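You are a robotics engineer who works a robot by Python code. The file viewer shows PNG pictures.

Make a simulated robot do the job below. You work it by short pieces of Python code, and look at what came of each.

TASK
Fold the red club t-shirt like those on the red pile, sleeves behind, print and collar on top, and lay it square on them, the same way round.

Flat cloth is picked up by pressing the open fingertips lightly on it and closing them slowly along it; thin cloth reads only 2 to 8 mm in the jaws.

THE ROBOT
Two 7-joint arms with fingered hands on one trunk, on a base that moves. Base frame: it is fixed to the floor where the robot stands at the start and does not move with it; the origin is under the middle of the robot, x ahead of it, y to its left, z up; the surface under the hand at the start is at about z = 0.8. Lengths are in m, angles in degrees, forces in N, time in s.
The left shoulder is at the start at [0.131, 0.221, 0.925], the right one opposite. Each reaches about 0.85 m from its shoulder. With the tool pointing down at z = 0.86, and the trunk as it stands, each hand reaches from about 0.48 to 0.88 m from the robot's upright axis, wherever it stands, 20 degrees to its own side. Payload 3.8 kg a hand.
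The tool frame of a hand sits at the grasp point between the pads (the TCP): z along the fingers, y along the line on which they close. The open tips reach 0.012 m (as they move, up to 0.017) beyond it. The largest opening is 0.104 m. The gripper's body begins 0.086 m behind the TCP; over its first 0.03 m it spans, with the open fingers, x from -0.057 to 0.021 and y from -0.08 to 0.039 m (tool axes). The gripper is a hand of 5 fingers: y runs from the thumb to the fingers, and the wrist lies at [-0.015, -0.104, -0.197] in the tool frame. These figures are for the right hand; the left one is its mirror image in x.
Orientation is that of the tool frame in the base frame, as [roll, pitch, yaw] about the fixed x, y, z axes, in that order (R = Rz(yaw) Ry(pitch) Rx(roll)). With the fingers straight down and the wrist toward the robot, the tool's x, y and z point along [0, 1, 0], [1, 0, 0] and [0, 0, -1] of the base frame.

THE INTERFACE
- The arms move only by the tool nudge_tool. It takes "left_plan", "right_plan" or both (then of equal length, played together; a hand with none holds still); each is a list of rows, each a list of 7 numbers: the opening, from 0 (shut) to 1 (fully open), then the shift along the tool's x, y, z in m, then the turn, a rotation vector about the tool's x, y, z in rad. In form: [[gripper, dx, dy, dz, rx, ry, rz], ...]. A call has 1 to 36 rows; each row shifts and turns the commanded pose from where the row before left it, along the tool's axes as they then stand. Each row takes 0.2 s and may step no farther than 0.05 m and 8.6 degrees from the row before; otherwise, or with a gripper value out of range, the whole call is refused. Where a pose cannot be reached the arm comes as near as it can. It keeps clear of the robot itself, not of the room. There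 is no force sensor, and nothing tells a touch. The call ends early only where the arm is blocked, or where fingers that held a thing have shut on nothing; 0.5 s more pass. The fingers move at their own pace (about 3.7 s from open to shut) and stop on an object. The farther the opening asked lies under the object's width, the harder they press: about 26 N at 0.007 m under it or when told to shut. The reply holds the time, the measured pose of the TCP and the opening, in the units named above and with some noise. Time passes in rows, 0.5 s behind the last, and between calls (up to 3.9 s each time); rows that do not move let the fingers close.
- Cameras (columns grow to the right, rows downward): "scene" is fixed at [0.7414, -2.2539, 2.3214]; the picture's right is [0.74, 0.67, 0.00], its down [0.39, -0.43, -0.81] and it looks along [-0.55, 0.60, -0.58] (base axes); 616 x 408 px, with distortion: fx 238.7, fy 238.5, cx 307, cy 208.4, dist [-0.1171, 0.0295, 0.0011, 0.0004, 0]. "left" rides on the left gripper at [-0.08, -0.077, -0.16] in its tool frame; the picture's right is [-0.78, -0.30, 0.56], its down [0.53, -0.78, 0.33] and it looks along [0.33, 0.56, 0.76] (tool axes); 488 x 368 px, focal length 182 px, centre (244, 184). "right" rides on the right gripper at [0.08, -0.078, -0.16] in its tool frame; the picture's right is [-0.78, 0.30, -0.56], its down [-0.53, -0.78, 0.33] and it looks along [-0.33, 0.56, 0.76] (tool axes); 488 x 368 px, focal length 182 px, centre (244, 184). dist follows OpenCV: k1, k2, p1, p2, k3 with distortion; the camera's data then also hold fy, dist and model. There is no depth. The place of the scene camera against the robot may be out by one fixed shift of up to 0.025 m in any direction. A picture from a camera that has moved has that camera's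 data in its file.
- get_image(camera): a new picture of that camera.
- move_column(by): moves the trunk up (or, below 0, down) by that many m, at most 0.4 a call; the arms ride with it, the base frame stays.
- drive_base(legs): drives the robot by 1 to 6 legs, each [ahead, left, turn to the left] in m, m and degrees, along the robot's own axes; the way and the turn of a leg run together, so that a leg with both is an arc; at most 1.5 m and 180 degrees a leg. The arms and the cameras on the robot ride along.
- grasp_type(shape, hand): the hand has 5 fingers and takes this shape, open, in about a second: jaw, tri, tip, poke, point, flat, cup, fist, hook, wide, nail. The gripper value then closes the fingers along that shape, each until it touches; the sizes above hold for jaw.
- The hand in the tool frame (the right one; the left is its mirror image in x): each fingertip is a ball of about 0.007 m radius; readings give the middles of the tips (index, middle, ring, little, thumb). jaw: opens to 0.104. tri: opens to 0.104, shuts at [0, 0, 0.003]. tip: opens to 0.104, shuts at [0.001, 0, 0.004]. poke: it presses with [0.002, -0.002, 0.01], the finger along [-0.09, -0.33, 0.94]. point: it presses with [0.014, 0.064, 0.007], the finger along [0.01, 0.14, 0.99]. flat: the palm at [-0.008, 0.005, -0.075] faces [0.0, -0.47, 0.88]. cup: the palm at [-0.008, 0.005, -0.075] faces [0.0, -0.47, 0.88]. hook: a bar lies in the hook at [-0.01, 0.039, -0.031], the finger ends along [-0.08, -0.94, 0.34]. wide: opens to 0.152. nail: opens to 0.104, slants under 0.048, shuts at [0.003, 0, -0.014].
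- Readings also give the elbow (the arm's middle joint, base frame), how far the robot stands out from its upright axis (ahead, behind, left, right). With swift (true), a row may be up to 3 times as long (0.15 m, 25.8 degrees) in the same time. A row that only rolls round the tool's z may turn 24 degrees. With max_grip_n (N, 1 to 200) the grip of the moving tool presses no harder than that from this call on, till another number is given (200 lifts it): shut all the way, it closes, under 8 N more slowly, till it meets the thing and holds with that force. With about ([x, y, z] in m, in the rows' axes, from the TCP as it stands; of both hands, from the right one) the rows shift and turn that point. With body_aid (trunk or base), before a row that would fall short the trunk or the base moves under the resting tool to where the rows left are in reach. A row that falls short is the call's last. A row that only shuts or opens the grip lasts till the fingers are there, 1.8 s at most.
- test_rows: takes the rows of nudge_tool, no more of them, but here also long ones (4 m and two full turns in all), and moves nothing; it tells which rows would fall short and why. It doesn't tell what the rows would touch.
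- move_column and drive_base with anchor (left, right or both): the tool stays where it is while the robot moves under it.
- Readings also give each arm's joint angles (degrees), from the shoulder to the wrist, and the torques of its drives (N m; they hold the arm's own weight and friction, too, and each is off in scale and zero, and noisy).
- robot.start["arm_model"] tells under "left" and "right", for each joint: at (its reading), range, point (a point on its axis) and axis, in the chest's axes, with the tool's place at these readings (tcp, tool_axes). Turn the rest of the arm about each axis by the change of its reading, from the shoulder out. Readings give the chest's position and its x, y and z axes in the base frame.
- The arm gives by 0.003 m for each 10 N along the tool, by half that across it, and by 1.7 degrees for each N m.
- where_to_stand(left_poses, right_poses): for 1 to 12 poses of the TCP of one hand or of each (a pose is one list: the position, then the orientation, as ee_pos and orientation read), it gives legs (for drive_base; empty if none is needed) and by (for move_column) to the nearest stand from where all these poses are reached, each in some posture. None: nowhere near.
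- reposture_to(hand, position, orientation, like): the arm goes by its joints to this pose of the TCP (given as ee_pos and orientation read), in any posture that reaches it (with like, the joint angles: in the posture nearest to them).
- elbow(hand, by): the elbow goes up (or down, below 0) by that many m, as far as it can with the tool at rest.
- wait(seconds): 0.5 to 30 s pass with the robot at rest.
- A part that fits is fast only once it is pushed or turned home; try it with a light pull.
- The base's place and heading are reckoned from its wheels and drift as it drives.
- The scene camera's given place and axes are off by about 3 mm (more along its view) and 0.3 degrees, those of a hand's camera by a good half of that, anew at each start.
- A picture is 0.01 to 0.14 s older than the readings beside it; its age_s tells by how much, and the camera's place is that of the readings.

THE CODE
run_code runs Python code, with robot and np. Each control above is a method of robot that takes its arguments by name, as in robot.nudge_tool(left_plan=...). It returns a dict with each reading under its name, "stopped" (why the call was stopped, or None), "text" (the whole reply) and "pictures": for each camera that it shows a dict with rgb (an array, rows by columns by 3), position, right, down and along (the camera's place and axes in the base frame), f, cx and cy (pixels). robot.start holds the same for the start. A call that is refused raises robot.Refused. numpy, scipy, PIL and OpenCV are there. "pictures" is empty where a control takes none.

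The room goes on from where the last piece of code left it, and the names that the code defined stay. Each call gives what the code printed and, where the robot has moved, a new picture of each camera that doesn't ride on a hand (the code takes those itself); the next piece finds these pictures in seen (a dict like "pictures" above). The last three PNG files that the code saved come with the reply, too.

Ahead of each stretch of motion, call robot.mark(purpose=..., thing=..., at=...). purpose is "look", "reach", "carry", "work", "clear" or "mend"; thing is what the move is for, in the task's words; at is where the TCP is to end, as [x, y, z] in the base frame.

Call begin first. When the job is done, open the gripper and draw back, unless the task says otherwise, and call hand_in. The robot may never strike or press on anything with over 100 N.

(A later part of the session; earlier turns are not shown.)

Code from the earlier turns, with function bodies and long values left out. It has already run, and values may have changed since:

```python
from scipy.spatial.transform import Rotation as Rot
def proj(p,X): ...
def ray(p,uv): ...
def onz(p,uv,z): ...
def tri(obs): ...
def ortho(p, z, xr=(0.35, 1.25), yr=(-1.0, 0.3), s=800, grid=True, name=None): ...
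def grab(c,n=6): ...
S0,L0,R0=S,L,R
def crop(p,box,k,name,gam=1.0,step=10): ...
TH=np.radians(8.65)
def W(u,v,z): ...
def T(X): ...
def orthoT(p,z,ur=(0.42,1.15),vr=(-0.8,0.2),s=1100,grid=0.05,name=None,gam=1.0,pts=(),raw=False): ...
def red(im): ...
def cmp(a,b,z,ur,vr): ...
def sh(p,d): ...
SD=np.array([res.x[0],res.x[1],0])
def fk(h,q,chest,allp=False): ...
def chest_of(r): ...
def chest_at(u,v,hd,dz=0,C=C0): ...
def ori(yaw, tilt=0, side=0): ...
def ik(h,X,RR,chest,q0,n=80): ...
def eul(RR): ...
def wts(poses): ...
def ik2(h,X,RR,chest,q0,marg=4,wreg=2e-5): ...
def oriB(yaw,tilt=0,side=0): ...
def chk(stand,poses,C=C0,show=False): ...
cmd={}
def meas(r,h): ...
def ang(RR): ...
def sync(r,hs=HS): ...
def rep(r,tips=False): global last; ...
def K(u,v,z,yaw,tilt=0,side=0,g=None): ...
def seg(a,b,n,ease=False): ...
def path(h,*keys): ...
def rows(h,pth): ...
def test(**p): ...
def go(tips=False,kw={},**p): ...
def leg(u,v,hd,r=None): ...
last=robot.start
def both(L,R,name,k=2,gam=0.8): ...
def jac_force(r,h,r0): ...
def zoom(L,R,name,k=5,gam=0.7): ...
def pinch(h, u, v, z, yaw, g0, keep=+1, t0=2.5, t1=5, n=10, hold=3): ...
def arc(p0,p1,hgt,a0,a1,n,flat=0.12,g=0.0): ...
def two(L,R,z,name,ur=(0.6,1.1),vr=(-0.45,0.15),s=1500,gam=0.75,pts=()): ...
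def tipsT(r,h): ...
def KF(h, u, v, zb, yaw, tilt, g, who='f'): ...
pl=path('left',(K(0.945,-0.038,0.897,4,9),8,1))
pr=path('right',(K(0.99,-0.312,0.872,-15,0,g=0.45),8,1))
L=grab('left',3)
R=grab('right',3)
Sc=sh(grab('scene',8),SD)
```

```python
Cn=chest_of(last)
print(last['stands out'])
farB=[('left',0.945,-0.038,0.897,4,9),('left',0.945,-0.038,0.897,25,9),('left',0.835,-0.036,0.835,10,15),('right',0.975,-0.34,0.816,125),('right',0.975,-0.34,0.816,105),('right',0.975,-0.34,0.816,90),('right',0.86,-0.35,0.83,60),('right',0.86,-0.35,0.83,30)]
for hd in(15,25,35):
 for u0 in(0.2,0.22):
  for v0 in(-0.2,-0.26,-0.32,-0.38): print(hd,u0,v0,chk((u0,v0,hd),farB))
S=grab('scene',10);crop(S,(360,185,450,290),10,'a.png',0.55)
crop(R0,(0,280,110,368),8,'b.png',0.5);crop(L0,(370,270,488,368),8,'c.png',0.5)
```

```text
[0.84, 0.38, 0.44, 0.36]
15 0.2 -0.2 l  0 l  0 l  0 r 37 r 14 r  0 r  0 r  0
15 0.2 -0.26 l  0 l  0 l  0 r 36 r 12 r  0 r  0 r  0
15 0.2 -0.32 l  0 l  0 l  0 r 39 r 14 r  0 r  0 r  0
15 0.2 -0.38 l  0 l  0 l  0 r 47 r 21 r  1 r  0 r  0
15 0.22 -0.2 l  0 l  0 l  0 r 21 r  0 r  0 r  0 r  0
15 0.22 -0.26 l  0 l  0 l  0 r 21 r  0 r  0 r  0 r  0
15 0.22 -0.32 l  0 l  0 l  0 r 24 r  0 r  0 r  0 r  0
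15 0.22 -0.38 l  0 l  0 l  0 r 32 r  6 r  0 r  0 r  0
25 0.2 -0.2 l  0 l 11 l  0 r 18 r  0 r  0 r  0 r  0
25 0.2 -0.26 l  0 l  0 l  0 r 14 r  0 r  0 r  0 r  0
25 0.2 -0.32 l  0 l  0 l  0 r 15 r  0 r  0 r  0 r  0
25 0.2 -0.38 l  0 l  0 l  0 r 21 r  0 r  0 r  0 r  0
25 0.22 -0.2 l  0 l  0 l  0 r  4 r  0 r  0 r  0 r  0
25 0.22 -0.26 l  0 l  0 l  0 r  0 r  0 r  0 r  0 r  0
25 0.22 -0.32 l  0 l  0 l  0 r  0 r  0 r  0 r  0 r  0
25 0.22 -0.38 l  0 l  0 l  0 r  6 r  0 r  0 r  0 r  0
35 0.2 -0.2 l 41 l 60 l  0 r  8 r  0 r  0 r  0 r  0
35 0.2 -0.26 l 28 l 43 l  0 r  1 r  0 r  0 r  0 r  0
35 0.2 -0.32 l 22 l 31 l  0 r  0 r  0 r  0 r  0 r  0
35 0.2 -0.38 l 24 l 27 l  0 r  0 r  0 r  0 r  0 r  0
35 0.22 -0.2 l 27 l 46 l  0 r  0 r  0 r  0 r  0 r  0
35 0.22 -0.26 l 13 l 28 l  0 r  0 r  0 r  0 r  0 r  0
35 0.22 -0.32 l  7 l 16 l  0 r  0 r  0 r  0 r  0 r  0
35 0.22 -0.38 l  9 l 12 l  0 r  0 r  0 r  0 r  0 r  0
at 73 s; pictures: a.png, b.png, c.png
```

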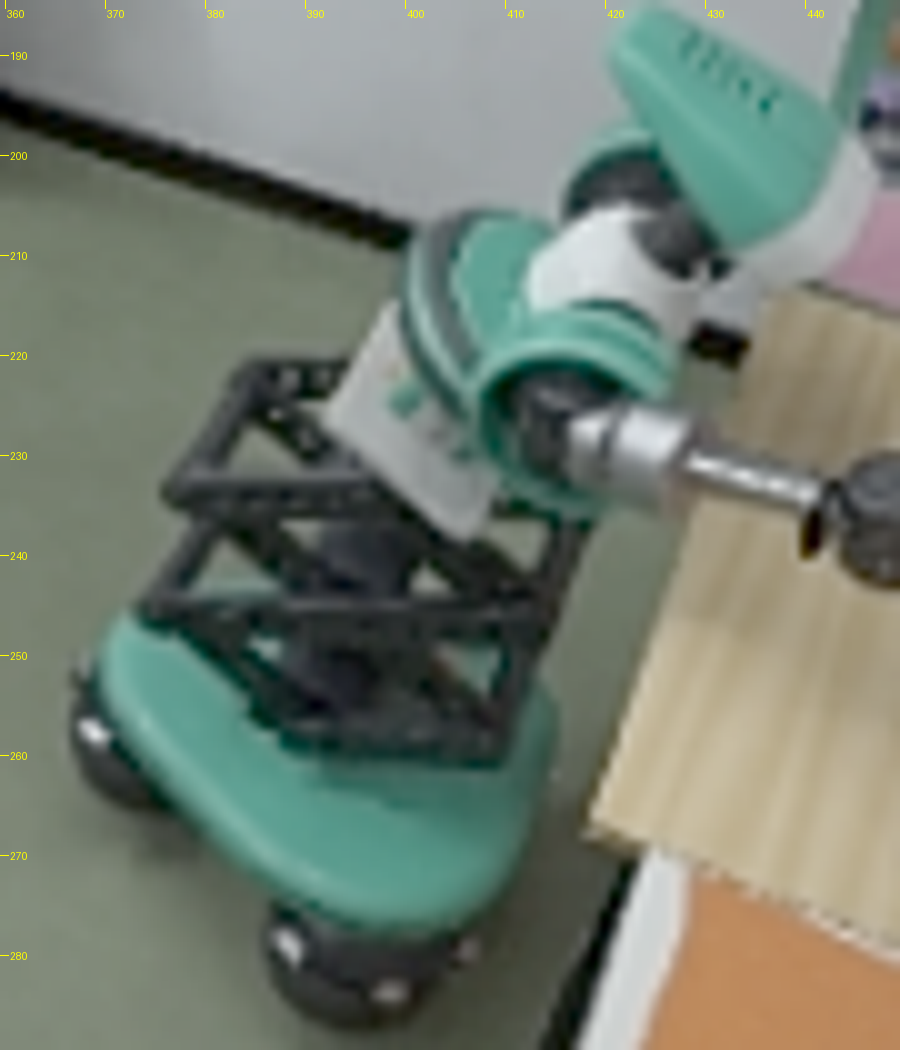

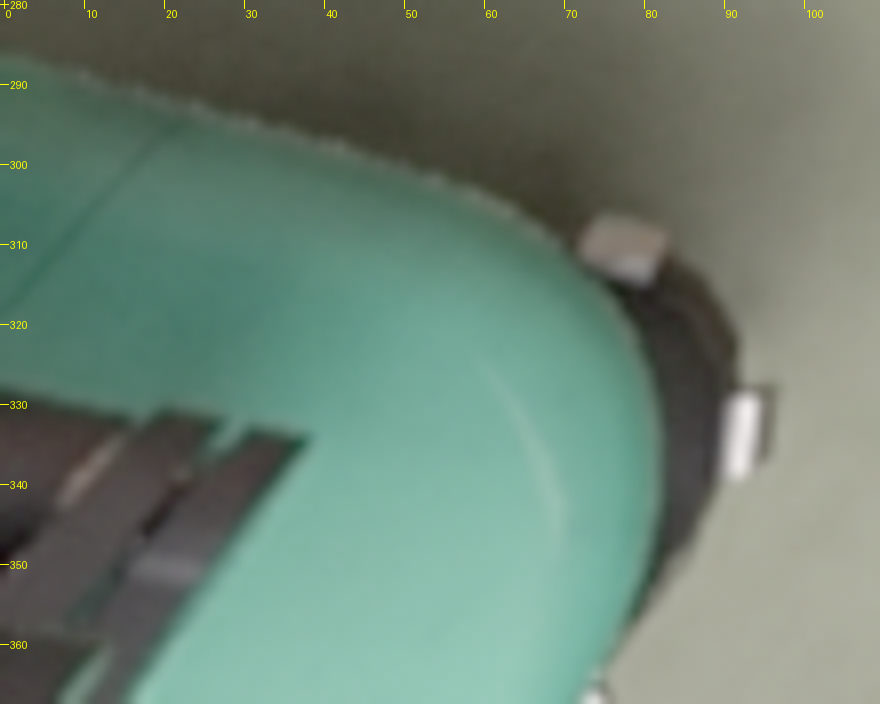

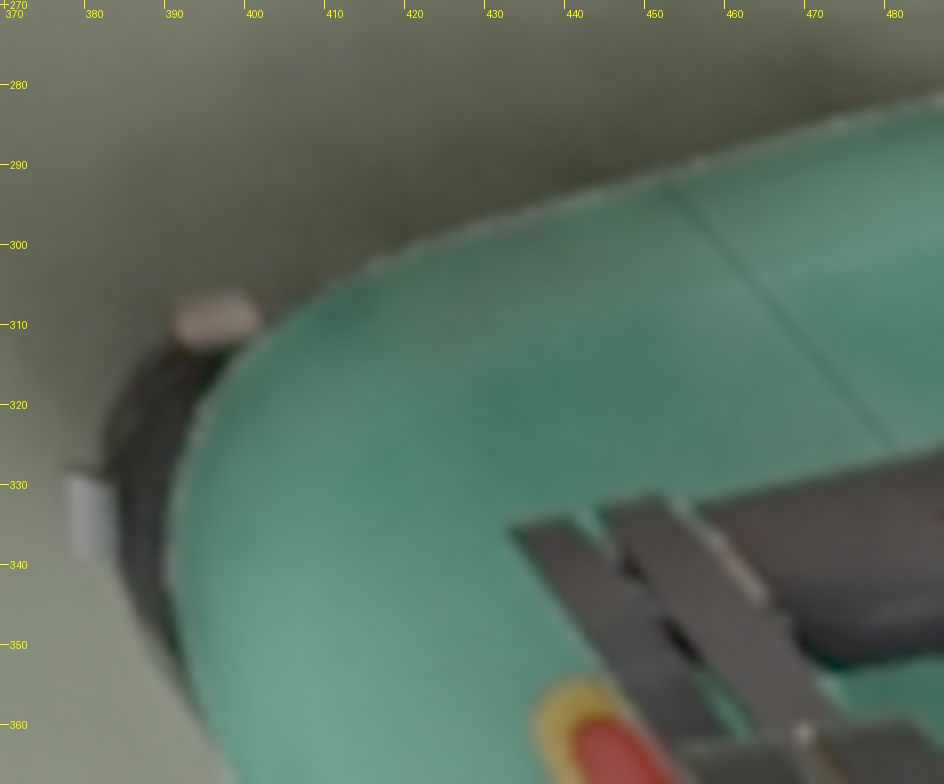

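```python
M=np.diag([1,-1,1.])
d1=ray(R0,(37,334));p1=R0['position'];d2=M@ray(L0,(434,335));p2=M@L0['position']
def isect(rs):
    A=sum(np.eye(3)-np.outer(d,d) for p,d in rs);b=sum((np.eye(3)-np.outer(d,d))@p for p,d in rs);return np.linalg.solve(A,b)
Sc=sh(S,SD); b=last['robot x, y, heading'];Rb=Rot.from_euler('z',b[2],degrees=True).as_matrix();pb=np.array([b[0],b[1],0])
def sray(uv): return Rb.T@(Sc['position']-pb),Rb.T@ray(Sc,uv)
print(isect([(p1,d1),(p2,d2)]))
for uv in[(414.5,247.5),(410,260.5)]:
    X=isect([(p1,d1),(p2,d2),sray(uv)]);print(uv,X.round(3),[np.linalg.norm(np.cross(X-p,d)).round(3) for p,d in[(p1,d1),(p2,d2),sray(uv)]])
for n,uv in[('box low front',(407,238)),('ring low',(418,236)),('ring front',(426.5,224)),('scissor mid',(414.5,247.5))]:
    p,d=sray(uv);print(n,[(p+d*(y-p[1])/d[1]).round(3).tolist() for y in(-0.1,-0.15,-0.2)])
```

```text
[ 0.17638521 -0.12121398  0.37790342]
(414.5, 247.5) [ 0.211 -0.127  0.595] [np.float64(0.02), np.float64(0.019), np.float64(0.038)]
(410, 260.5) [ 0.183 -0.122  0.412] [np.float64(0.002), np.float64(0.003), np.float64(0.004)]
box low front [[0.074, -0.1, 0.671], [0.077, -0.15, 0.712], [0.08, -0.2, 0.752]]
ring low [[0.168, -0.1, 0.745], [0.168, -0.15, 0.783], [0.169, -0.2, 0.822]]
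ring front [[0.202, -0.1, 0.915], [0.202, -0.15, 0.95], [0.202, -0.2, 0.984]]
scissor mid [[0.175, -0.1, 0.588], [0.175, -0.15, 0.63], [0.176, -0.2, 0.673]]
at 73 s; pictures: none, as the robot has not moved
```

```python
def leg(u,v,hd,frm=None):
    b=last['robot x, y, heading'] if frm is None else list(W(frm[0],frm[1],0)[:2])+[frm[2]+np.degrees(TH)]
    d=W(u,v,0)[:2]-np.array(b[:2]); dt=np.degrees(TH)+hd-b[2]; a=np.radians(b[2]+dt/2)
    k=1/np.sinc(np.radians(dt)/2/np.pi)
    return [float(k*(d[0]*np.cos(a)+d[1]*np.sin(a))),float(k*(-d[0]*np.sin(a)+d[1]*np.cos(a))),float(dt)]
lg=leg(0.218,-0.29,25);print(lg)
robot.mark(purpose='mend',thing='regrip the far hem corner of the red club t-shirt with the thumb at the corner',at=W(0.98,-0.335,0.816).tolist())
r=robot.drive_base(legs=[lg],anchor='both'); rep(r); sync(r); print(r['text'][:200])
```

```text
[-0.01337369017113959, -0.10413360531581388, 24.849999999999998]
t 77.2 stopped None base [ 0.218 -0.291] 25.4 chest [ 0.305 -0.249  0.941] [-0.04, 0.416]
  left [ 0.9433 -0.0297  0.8964] [4.7 8.8 0.1] err [-1.7  8.3 -0.6] w 0.0072 q [130.0, 2.0, -86.0, 50.0, 76.0, -62.0, 31.0] tq [19.95, 0.8, 6.47, -0.49, -0.5, 0.78, 0.01]
  right [ 0.9905 -0.3039  0.8728] [-14.2  -0.1   0.3] err [0.5 8.1 0.8] w 0.0444 q [134.0, 54.0, -92.0, 86.0, 65.0, -91.0, 68.0] tq [14.98, -2.67, 7.68, -1.71, -0.68, 0.31, 0.04]
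t: 77.2
left_ee_pos: [0.937, 0.1125, 0.8964]
left_orientation: [171.2, -0.1, 103.4]
left_gripper_width: 0.0072
left_shape: jaw
left_fingertips: [[-0.0063, 0.0126, 0.0038], [0.011, 0.009, 0.0027], [0.0
at 77 s; pictures: scene
```

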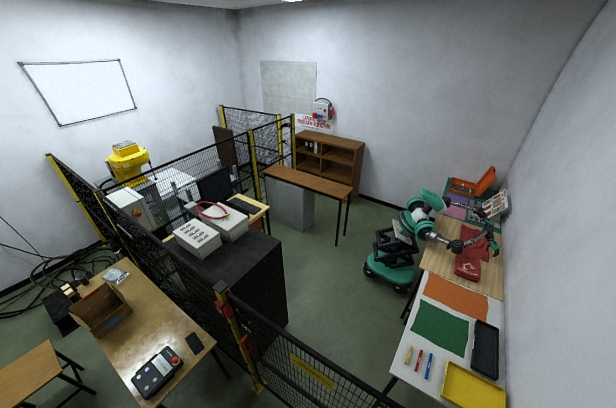

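```python
cmd['right']=(cmd['right'][0],cmd['right'][1],0.45);cmd['left']=(cmd['left'][0],cmd['left'][1],0.0)
L=grab('left',2);R=grab('right',2);two(L,R,0.808,'a.png',ur=(0.76,1.1))
pr=path('right',(K(0.982,-0.32,0.868,50,1,g=0.43),9),(K(0.975,-0.33,0.845,115,2.5,g=0.41),9))
test(right=pr+seg(pr[-1],K(0.975,-0.33,0.815,115,2.5),2))
```

```text
right 20 max step 0.015 7.2
every row is in reach
right fingertips at the last pose, as now bent (base frame): [[0.992, -0.158, 0.811], [1.006, -0.148, 0.812], [1.02, -0.138, 0.817], [1.031, -0.129, 0.829], [1.031, -0.205, 0.811]]
at 77 s; pictures: scene, a.png
```

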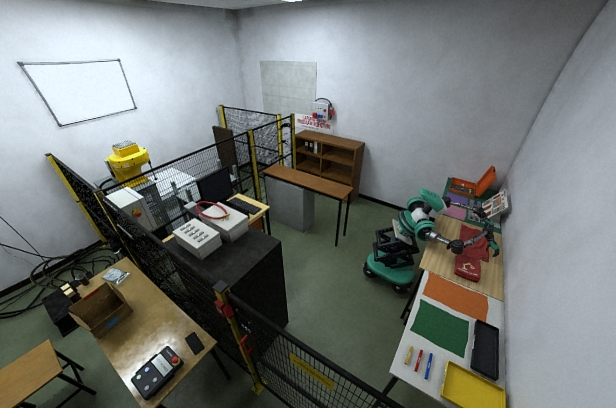

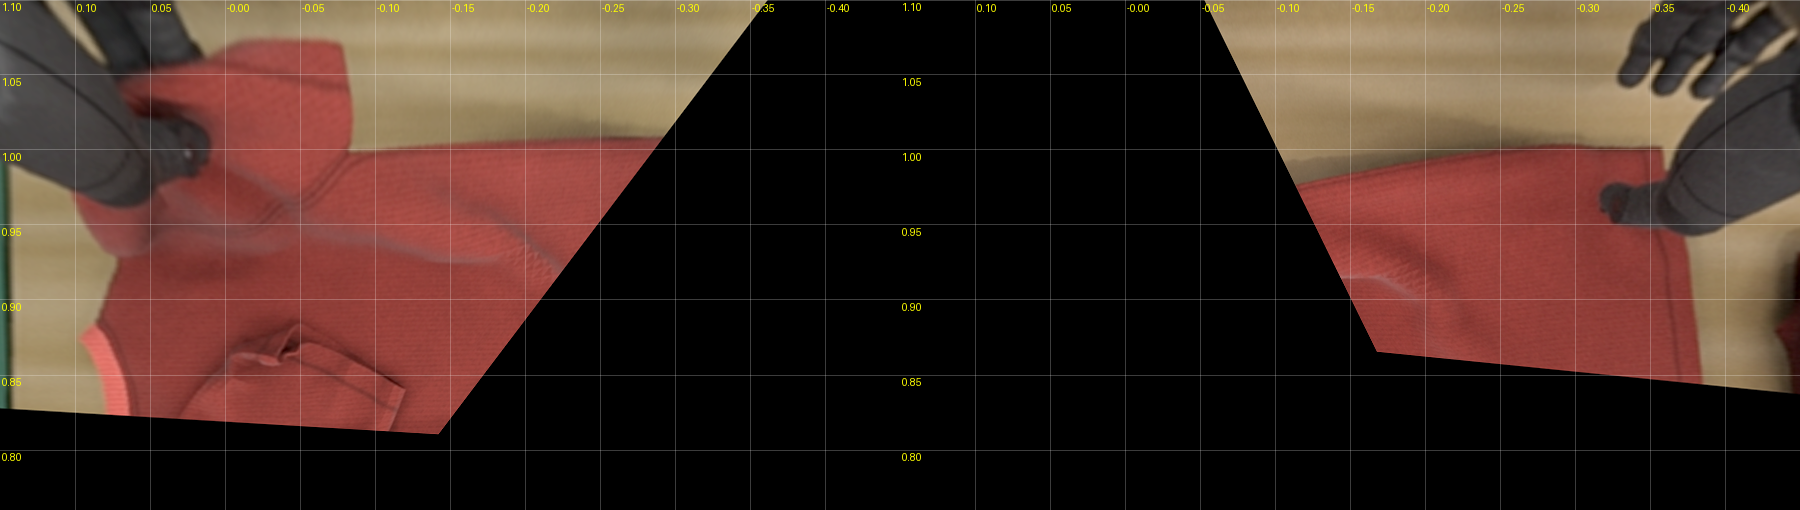

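```python
pr=path('right',(K(0.985,-0.315,0.866,50,1,g=0.43),9),(K(0.980,-0.325,0.840,115,2.5,g=0.41),9))
go(right=pr)
R=grab('right',3);zoom(L,R,'b.png',gam=0.6)
orthoT(R,0.808,(0.86,1.06),(-0.44,-0.2),4000,grid=0.02,gam=0.55,name='a.png',pts=tipsT(last,'right'))
```

```text
t 81.5 stopped None base [ 0.218 -0.291] 25.4 chest [ 0.303 -0.249  0.944] [-0.04, 0.416]
  left [ 0.9434 -0.0297  0.8962] [4.7 8.8 0.1] err [ 0.1 -0.  -0.2] w 0.0072 q [130.0, 2.0, -86.0, 50.0, 76.0, -62.0, 31.0] tq [20.06, 1.05, 6.53, -0.57, -0.43, 0.76, -0.03]
  right [ 0.9799 -0.3246  0.8401] [115.2   2.8   0. ] err [-0.1  0.4  0.1] w 0.042 q [122.0, 35.0, -73.0, 22.0, 114.0, -109.0, -92.0] tq [18.34, -0.3, 3.64, 1.53, 0.66, 0.02, 0.11]
at 82 s; pictures: scene, b.png, a.png
```

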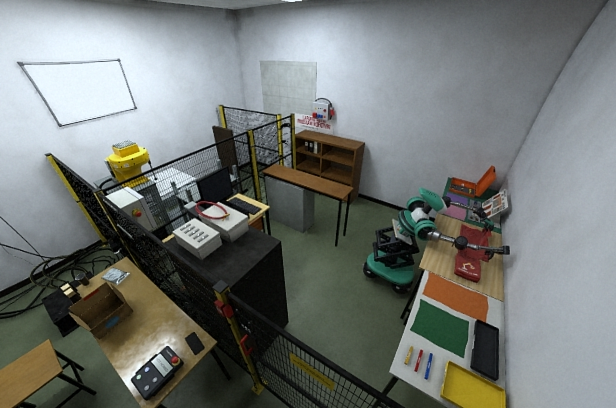

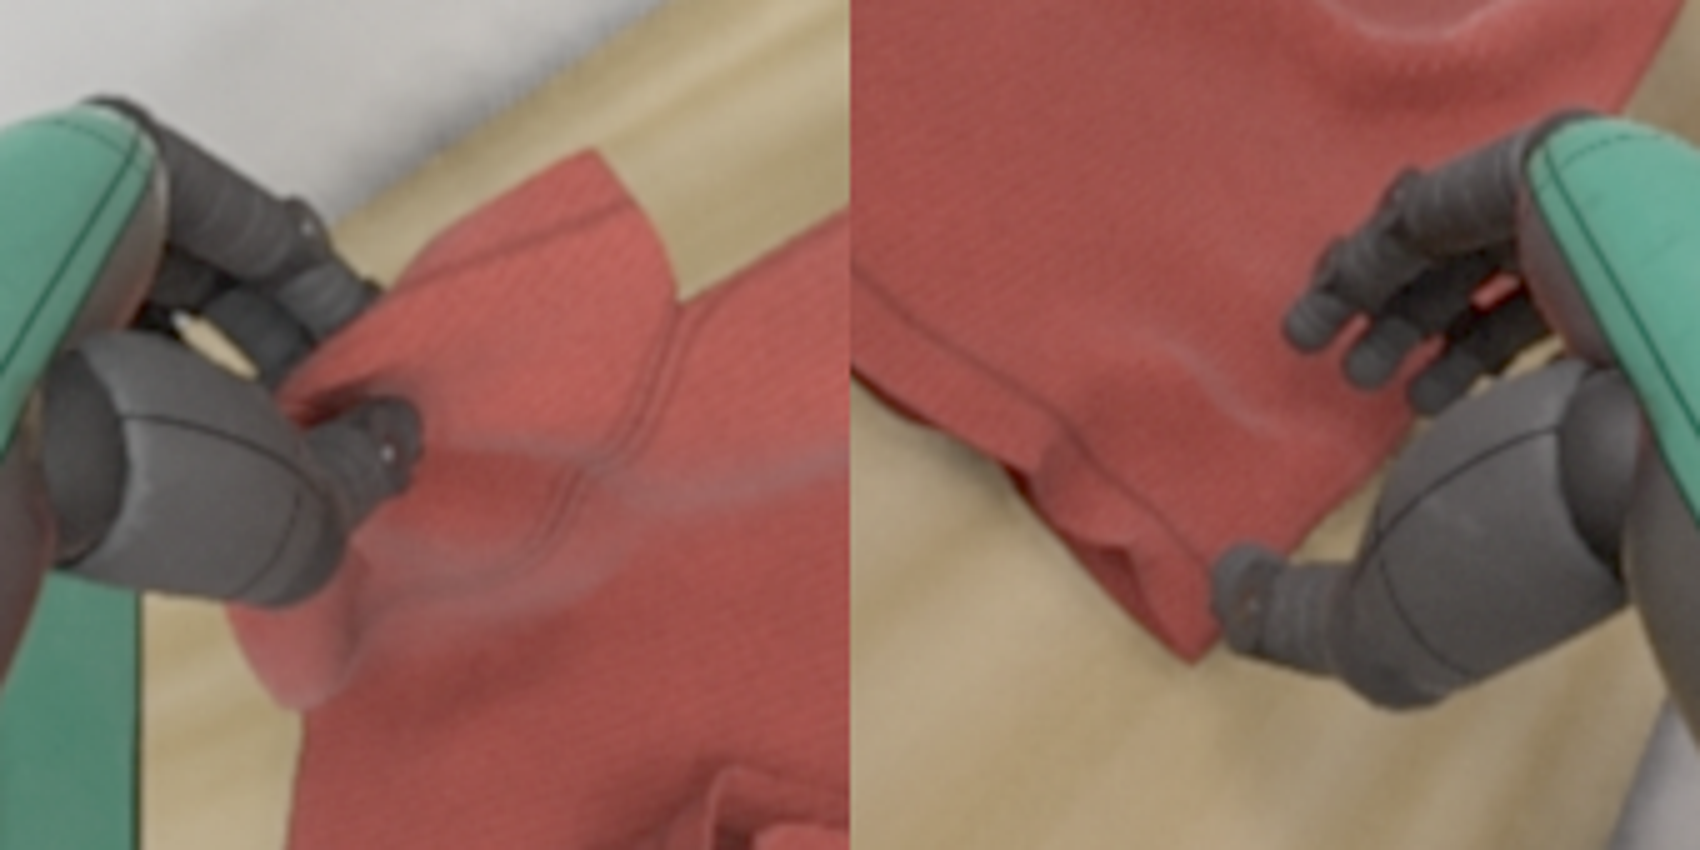

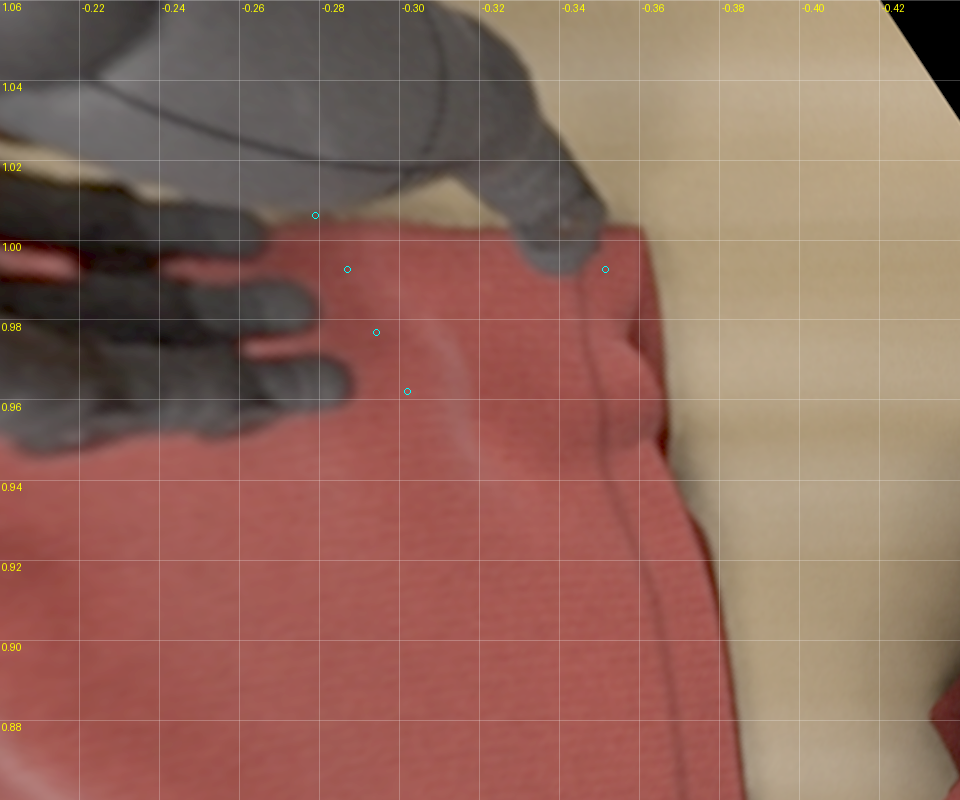

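```python
r_air=last
go(tips=True,right=path('right',(K(0.983,-0.3275,0.825,115,2.5),2),(K(0.983,-0.3275,0.8145,115,2.5),3)))
print(jac_force(last,'right',r_air))
R=grab('right',2);zoom(L,R,'b.png',gam=0.6)
```

```text
t 83.1 stopped None base [ 0.218 -0.291] 25.4 chest [ 0.303 -0.25   0.944] [-0.04, 0.416]
  left [ 0.9428 -0.0301  0.8967] [4.7 8.9 0.1] err [-0.5 -0.4  0.3] w 0.0072 q [130.0, 2.0, -86.0, 50.0, 76.0, -62.0, 31.0] tq [20.1, 0.46, 6.41, -0.77, -0.45, 0.7, 0.0]
     tips [[-0.0063, 0.0126, 0.0038], [0.011, 0.009, 0.0027], [0.0267, 0.0068, 0.0003], [0.0427, 0.0091, -0.0123], [-0.0017, -0.0002, -0.001]]
  right [ 0.9824 -0.3276  0.8184] [115.2   2.4  -0.2] err [-0.6 -0.1  3.9] w 0.0423 q [120.0, 37.0, -72.0, 24.0, 113.0, -107.0, -93.0] tq [13.82, -0.09, 2.68, 0.92, 0.23, 0.11, 0.04]
     tips [[0.0064, 0.0279, 0.0052], [-0.0101, 0.0287, 0.0034], [-0.0277, 0.0287, 0.0006], [-0.0432, 0.0309, -0.0119], [-0.0001, -0.0299, 0.003]]
[-0.4  0.1 -7.7]
at 83 s; pictures: scene, b.png
```

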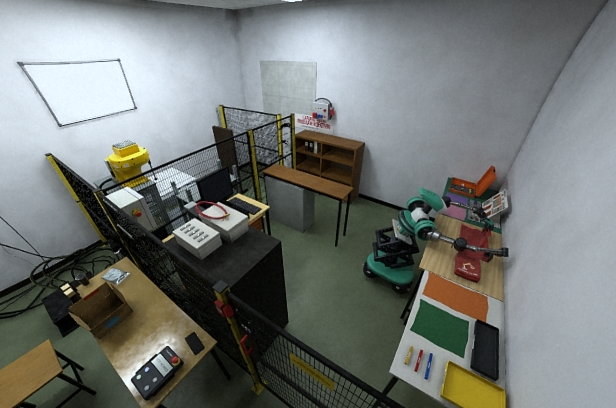

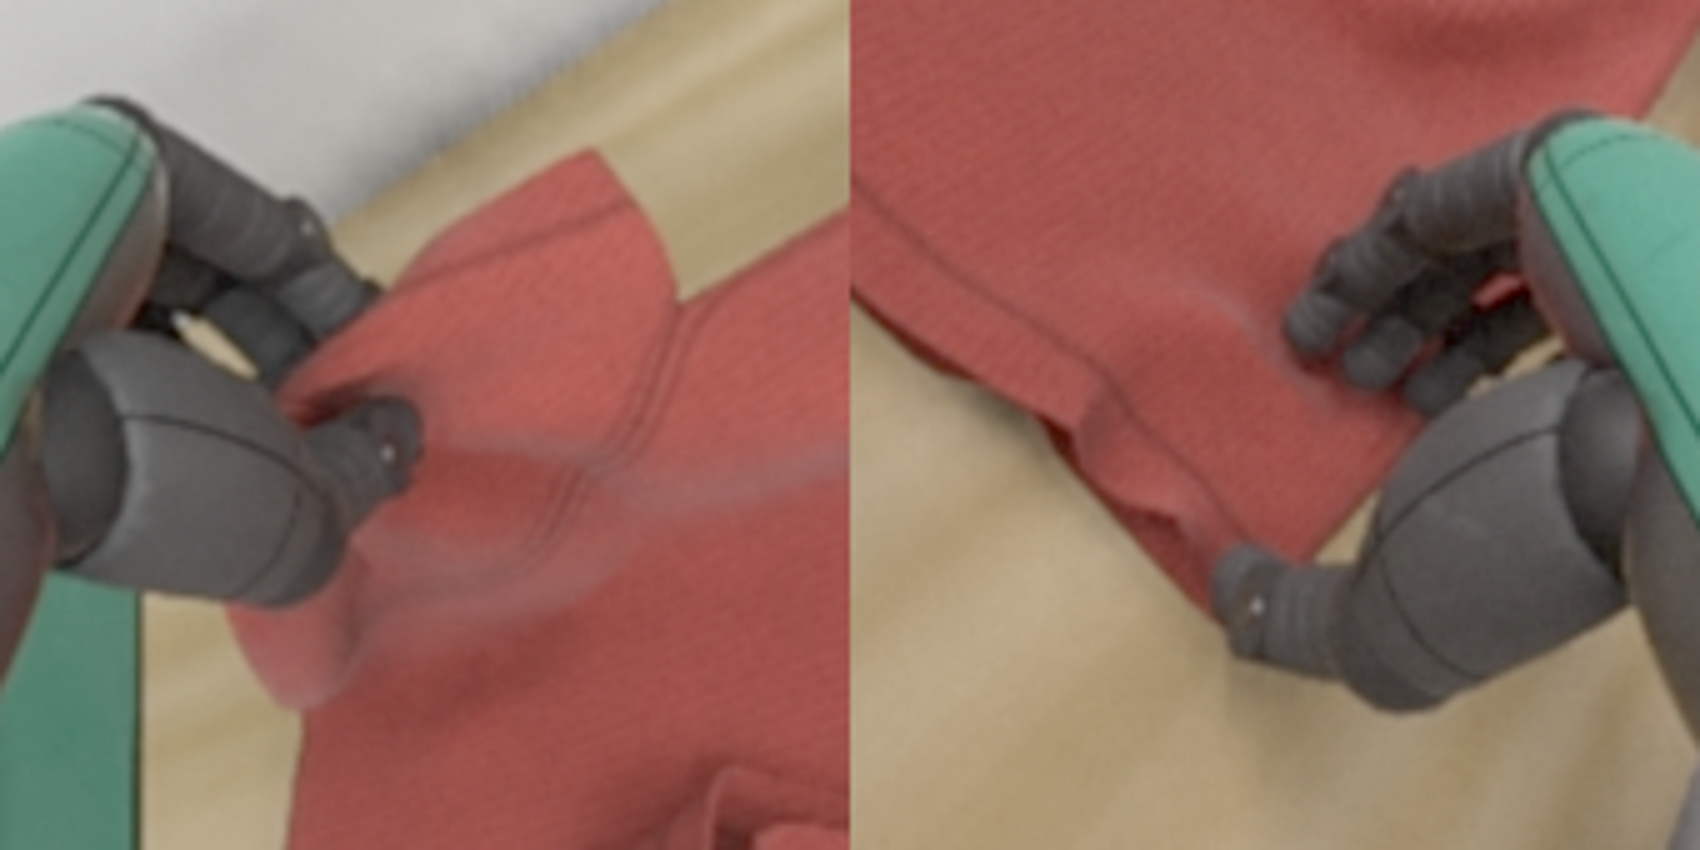

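```python
go(tips=True,right=pinch('right',0.983,-0.3275,0.8160,115,0.41))
R=grab('right',2);zoom(L,R,'b.png',gam=0.6)
```

```text
t 86.4 stopped None base [ 0.218 -0.291] 25.4 chest [ 0.305 -0.249  0.94 ] [-0.04, 0.416]
  left [ 0.9432 -0.0302  0.8967] [4.7 8.8 0.1] err [-0.1 -0.5  0.3] w 0.0072 q [130.0, 2.0, -86.0, 50.0, 76.0, -62.0, 31.0] tq [20.17, 0.82, 6.52, -0.82, -0.43, 0.71, -0.02]
     tips [[-0.0063, 0.0126, 0.0038], [0.011, 0.009, 0.0027], [0.0267, 0.0068, 0.0003], [0.0427, 0.0091, -0.0123], [-0.0017, -0.0002, -0.001]]
  right [ 0.9742 -0.3097  0.8173] [115.2   4.8  -0.2] err [-0.2 -0.6  1.3] w 0.0 q [120.0, 40.0, -78.0, 33.0, 122.0, -103.0, -88.0] tq [16.08, -0.33, 4.35, 0.63, 0.53, 0.32, 0.04]
     tips [[0.0036, -0.0004, 0.0027], [-0.0116, 0.0086, 0.0044], [-0.0288, 0.0007, 0.0018], [-0.0433, 0.0024, -0.0123], [-0.0044, 0.0041, -0.0025]]
at 87 s; pictures: scene, b.png
```

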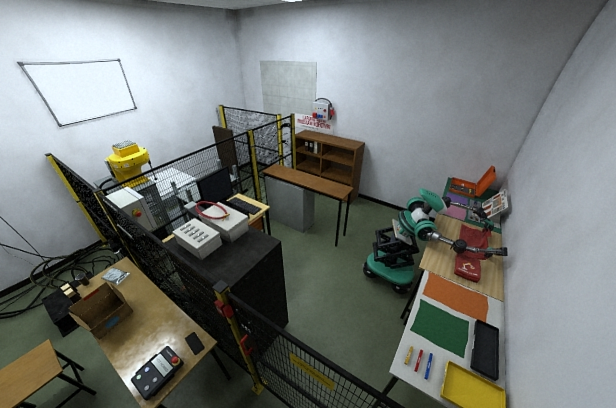

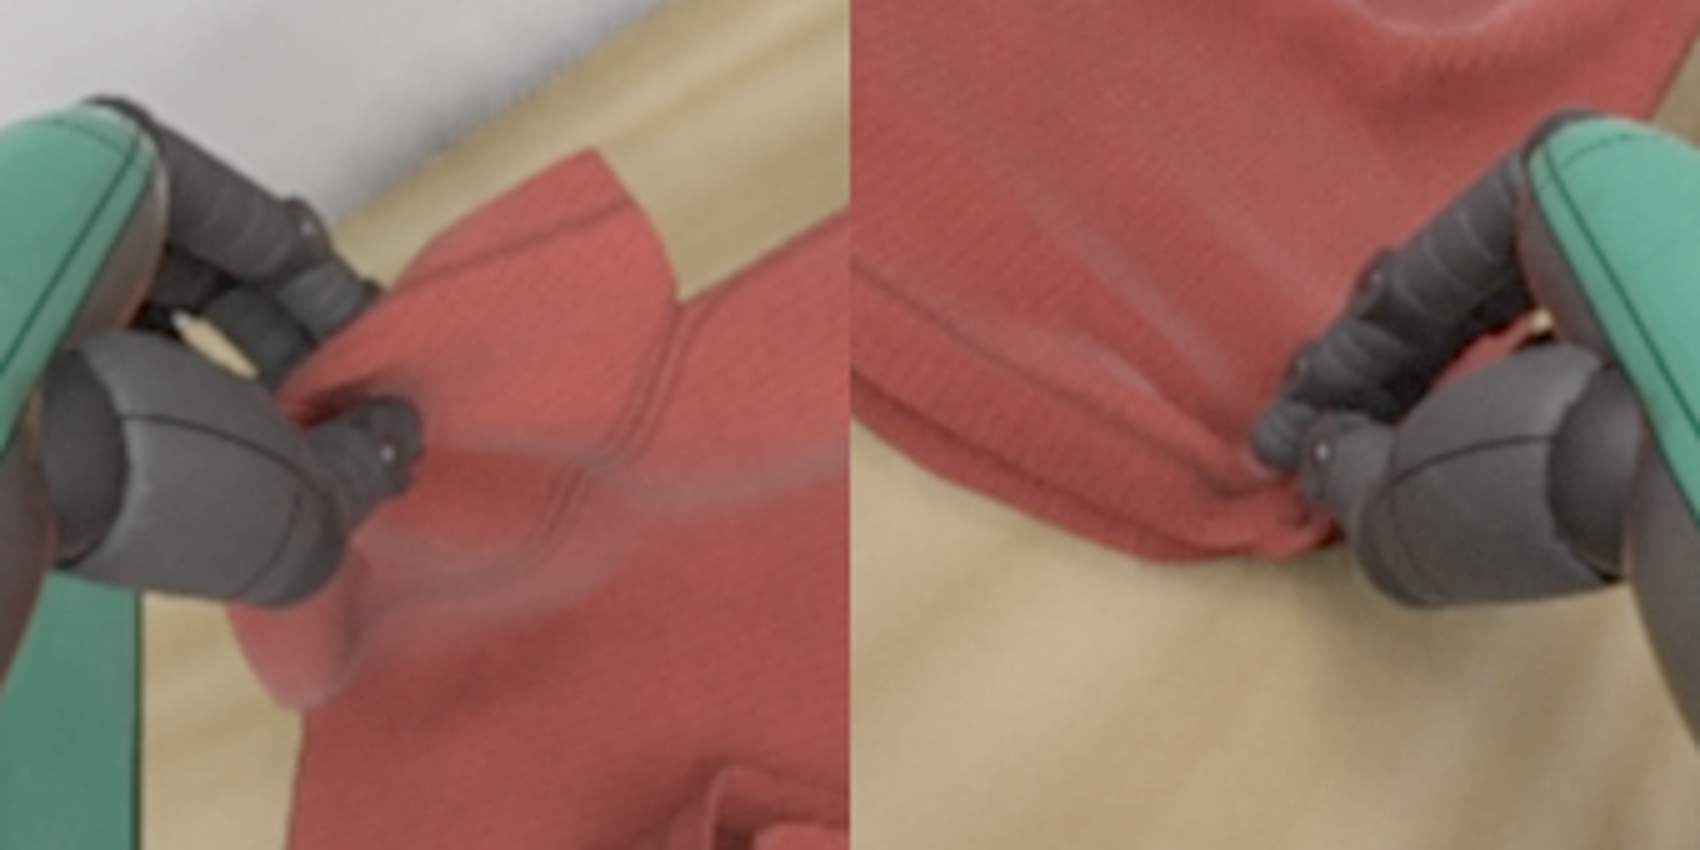

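```python
go(tips=True,right=path('right',(K(0.968,-0.312,0.842,110,5,g=0),4)))
R=grab('right',2);zoom(L,R,'b.png',gam=0.6)
orthoT(R,0.812,(0.84,1.04),(-0.42,-0.18),4000,grid=0.02,gam=0.55,name='a.png',pts=tipsT(last,'right'))
```

```text
t 88.1 stopped None base [ 0.218 -0.291] 25.4 chest [ 0.305 -0.249  0.94 ] [-0.04, 0.416]
  left [ 0.9437 -0.0302  0.8966] [4.7 8.8 0.1] err [ 0.4 -0.5  0.2] w 0.0072 q [130.0, 2.0, -86.0, 50.0, 76.0, -62.0, 31.0] tq [20.11, 0.81, 6.55, -0.61, -0.43, 0.7, 0.01]
     tips [[-0.0063, 0.0126, 0.0038], [0.011, 0.009, 0.0027], [0.0267, 0.0068, 0.0003], [0.0427, 0.0091, -0.0123], [-0.0017, -0.0002, -0.001]]
  right [ 0.968  -0.3127  0.8416] [ 1.102e+02  5.100e+00 -1.000e-01] err [-0.  -0.7 -0.4] w 0.0 q [121.0, 46.0, -76.0, 42.0, 122.0, -100.0, -80.0] tq [16.67, -1.05, 5.55, 0.08, 0.8, 0.08, 0.05]
     tips [[0.0046, -0.0036, 0.0012], [-0.0114, 0.0079, 0.005], [-0.0282, 0.0041, -0.0002], [-0.0439, 0.0057, -0.0121], [-0.0045, 0.0059, -0.0018]]
at 88 s; pictures: scene, b.png, a.png
```

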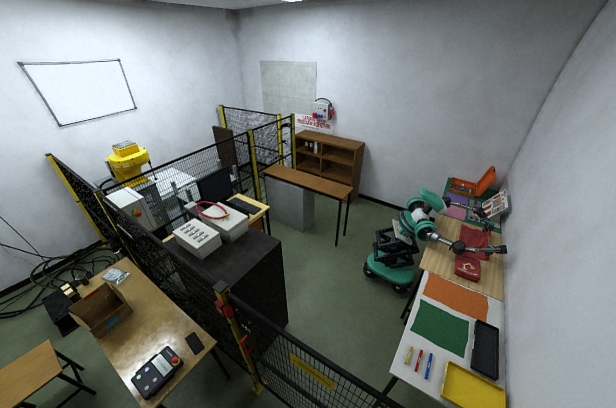

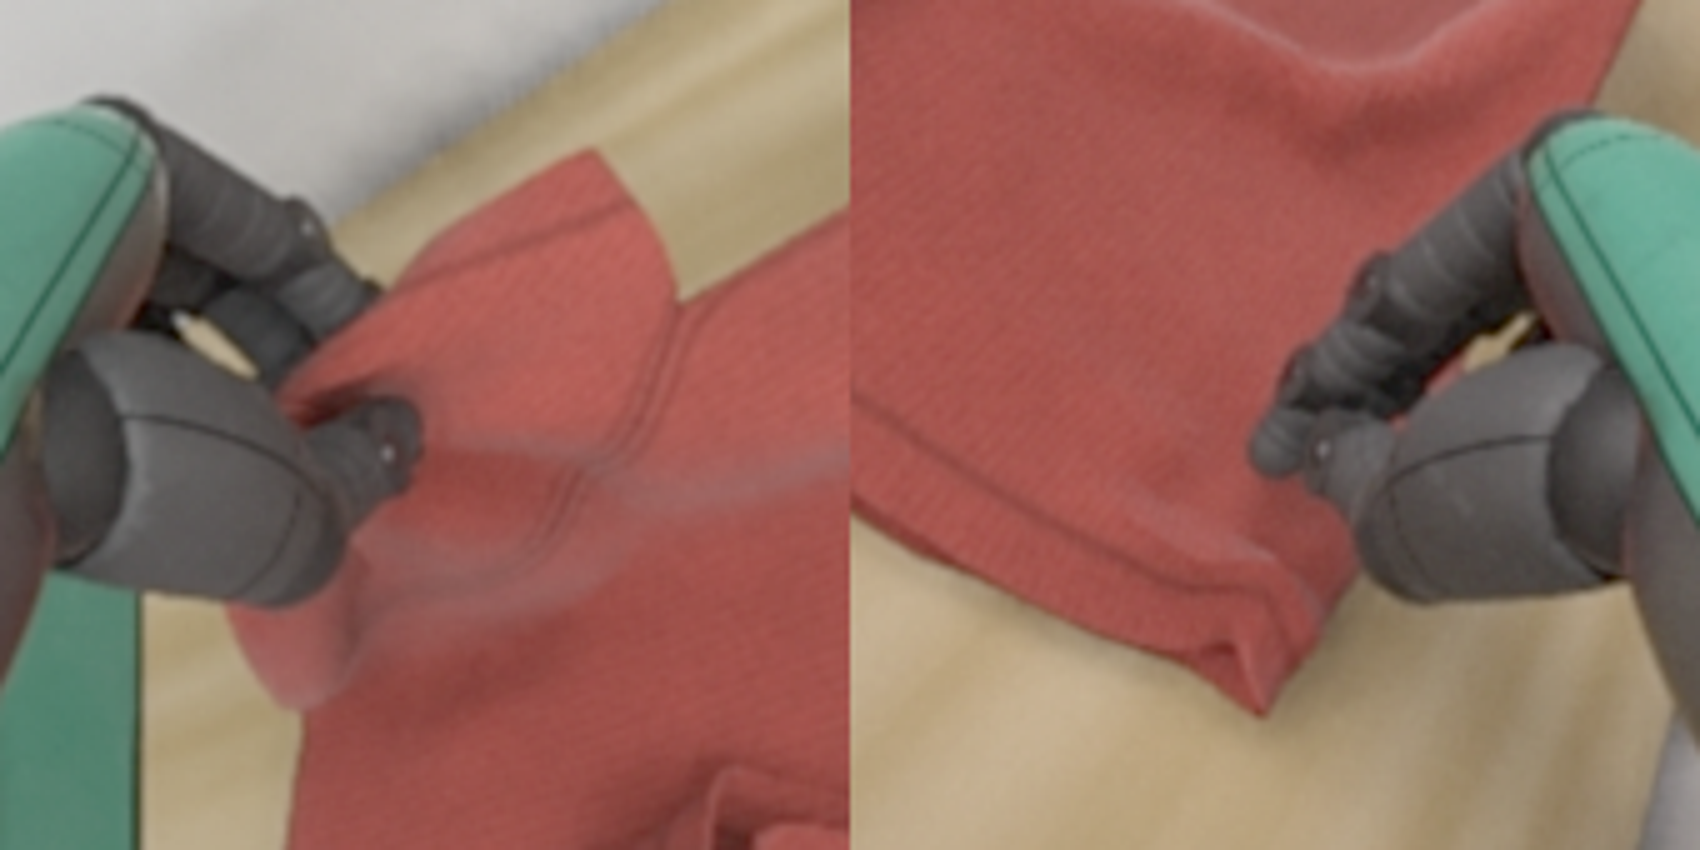

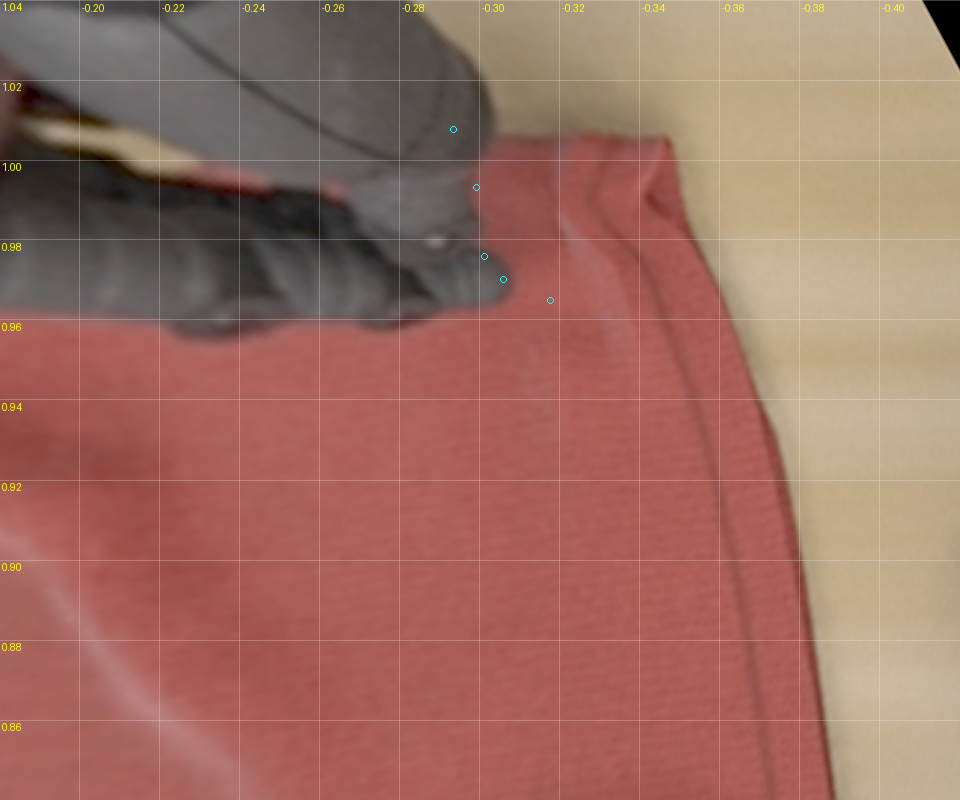

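```python
yw=121;g0=0.54
th=np.array([1.002,-0.345]);d=0.008+g0*0.052
cu,cv=th+d*np.array([np.cos(np.radians(yw)),np.sin(np.radians(yw))]);print(cu,cv)
pr=path('right',(K(cu,cv,0.836,yw,2.5,g=g0),10),(K(cu,cv,0.8162,yw,2.5),4))
test(right=pr)
r_air=last
go(tips=True,right=pr,kw=dict(max_grip_n=7))
print(jac_force(last,'right',r_air))
R=grab('right',2);zoom(L,R,'b.png',gam=0.6)
```

```text
0.9834174262572453 -0.3140734037906678
right 14 max step 0.005 1.1
right hand would fall short: row 9 (row 9: the arm is stretched; short by 0.004 m and 1.0 degrees; no clear posture reaches the last pose from here; it does with the base 0.1 m ahead and 0.0 to the left; it does with the tool turned by [19.0, -23.0, -1.0] degrees about the base axes; with body_aid the robot looks for a place from which the rows are in reach)
right fingertips at the last pose, as now bent (base frame): [[1.017, -0.168, 0.815], [1.022, -0.148, 0.812], [1.038, -0.142, 0.816], [1.049, -0.131, 0.829], [1.019, -0.156, 0.819]]
t 90.4 stopped None base [ 0.218 -0.291] 25.4 chest [ 0.305 -0.249  0.941] [-0.04, 0.416]
  left [ 0.9438 -0.0302  0.8963] [4.7 8.8 0.1] err [ 0.5 -0.5 -0.1] w 0.0072 q [130.0, 2.0, -86.0, 50.0, 76.0, -62.0, 31.0] tq [20.77, 0.81, 6.49, -0.66, -0.46, 0.68, 0.01]
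     tips [[-0.0063, 0.0126, 0.0038], [0.011, 0.009, 0.0027], [0.0267, 0.0068, 0.0003], [0.0427, 0.0091, -0.0123], [-0.0017, -0.0002, -0.001]]
  right [ 0.9784 -0.3143  0.8379] [118.9   3.   -0.2] err [-5.1 -0.2 21.7] w 0.0489 q [125.0, 29.0, -79.0, 12.0, 117.0, -112.0, -99.0] tq [19.01, -0.41, 2.79, 1.05, 0.74, -0.06, 0.11]
     tips [[0.0061, 0.0321, 0.0035], [-0.0113, 0.0323, 0.0039], [-0.0279, 0.0333, 0.0], [-0.0431, 0.0343, -0.0109], [-0.0007, -0.0326, 0.0032]]
[-0.2 -2.   3.1]
at 90 s; pictures: scene, b.png
```

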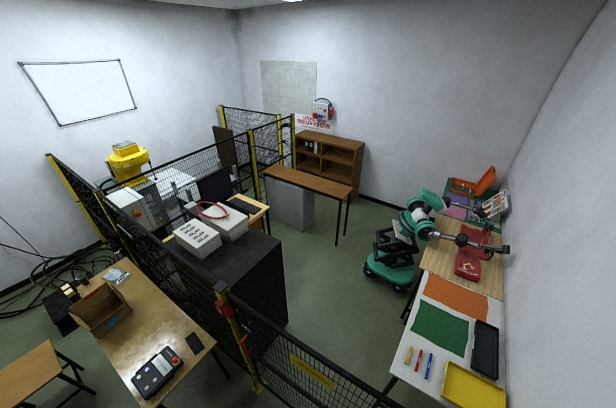

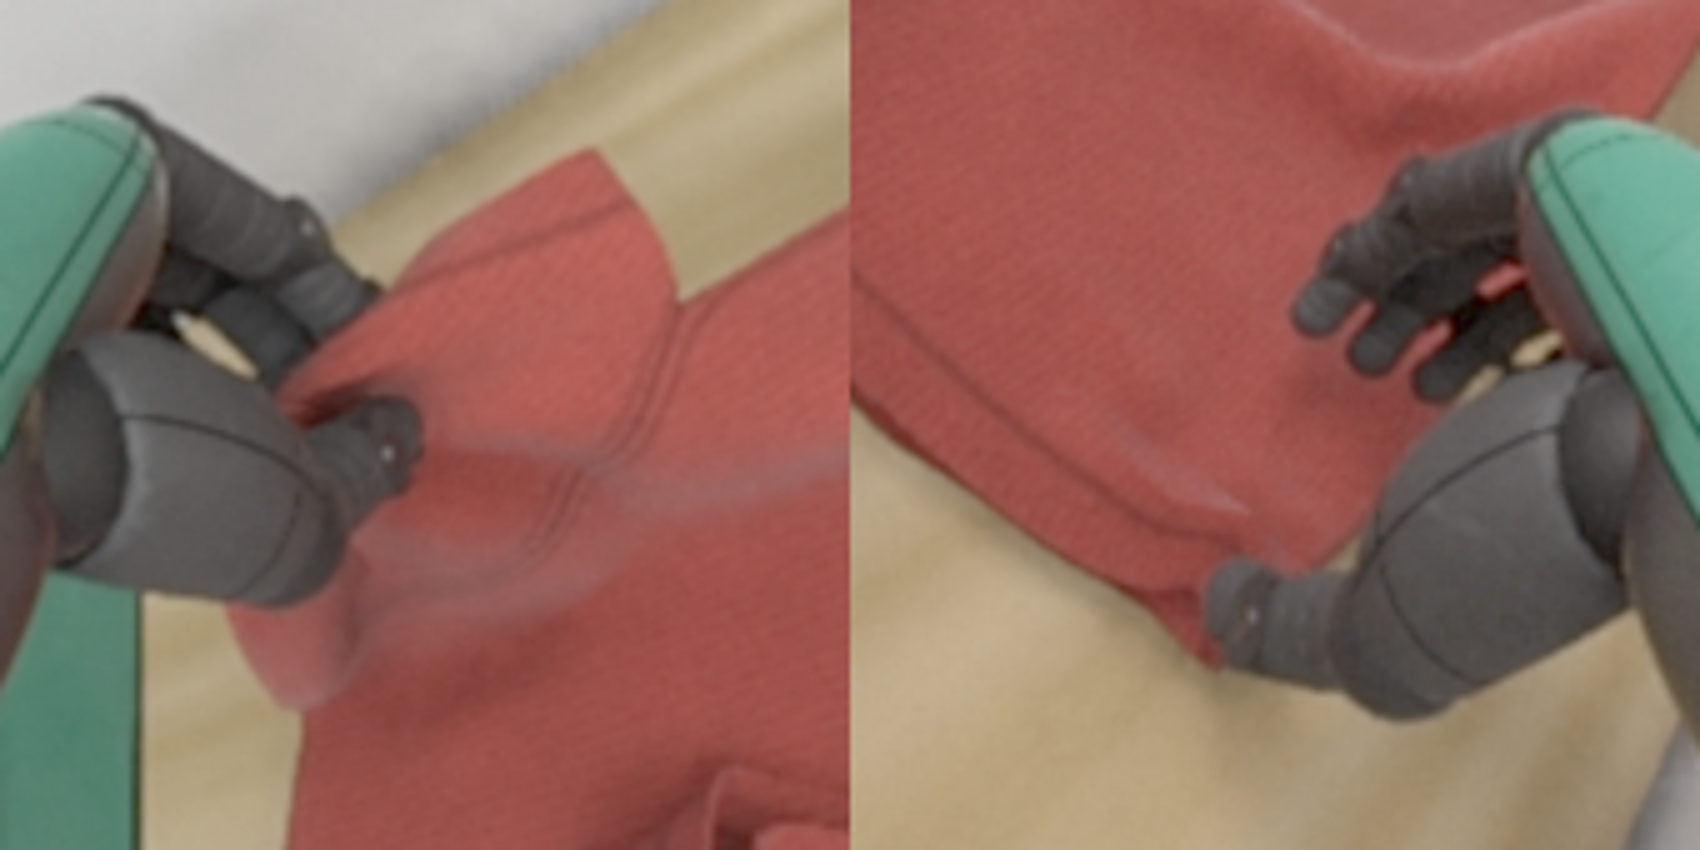

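```python
print([l for l in last['text'].split('\n') if 'short' in l or 'command' in l or 'row' in l])
sync(last,['right']);cmd['right']=(cmd['right'][0],cmd['right'][1],0.49)
def ok(**p):
    r=robot.test_rows(**{h+'_plan':rows(h,p[h]) for h in p})
    good=r['text'].startswith('every row')
    if not good: print(r['text'])
    return good
yw=112;cu,cv=0.983,-0.3145
pr=path('right',(K(cu,cv,0.828,yw,2.5,g=g0),3),(K(cu,cv,0.8162,yw,2.5),3))
if ok(right=pr):
    r_air=last
    go(tips=True,right=pr,kw=dict(max_grip_n=7))
    print(jac_force(last,'right',r_air))
    R=grab('right',2);zoom(L,R,'b.png',gam=0.6)
```

```text
['right hand out of reach, approached as far as the arm can: row 9 (row 9: the arm is stretched; short by 0.004 m and 1.0 degrees)']
t 91.9 stopped None base [ 0.218 -0.291] 25.4 chest [ 0.304 -0.249  0.942] [-0.04, 0.416]
  left [ 0.9431 -0.03    0.8971] [4.7 8.9 0.1] err [-0.1 -0.3  0.7] w 0.0072 q [130.0, 2.0, -86.0, 50.0, 76.0, -62.0, 31.0] tq [19.57, 0.91, 6.27, -0.82, -0.46, 0.76, 0.01]
     tips [[-0.0063, 0.0126, 0.0038], [0.011, 0.009, 0.0027], [0.0267, 0.0068, 0.0003], [0.0427, 0.0091, -0.0123], [-0.0017, -0.0002, -0.001]]
  right [ 0.9827 -0.3145  0.818 ] [112.1   2.5  -0.2] err [-0.3  0.   1.8] w 0.0552 q [120.0, 40.0, -76.0, 31.0, 118.0, -102.0, -87.0] tq [15.84, -0.53, 4.12, 0.71, 0.53, 0.15, 0.02]
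     tips [[0.006, 0.0351, 0.0038], [-0.0108, 0.0358, 0.004], [-0.0281, 0.0347, -0.0001], [-0.0428, 0.038, -0.0122], [-0.0008, -0.0353, 0.0029]]
[ 0.8  1.1 -4.2]
at 92 s; pictures: scene, b.png
```

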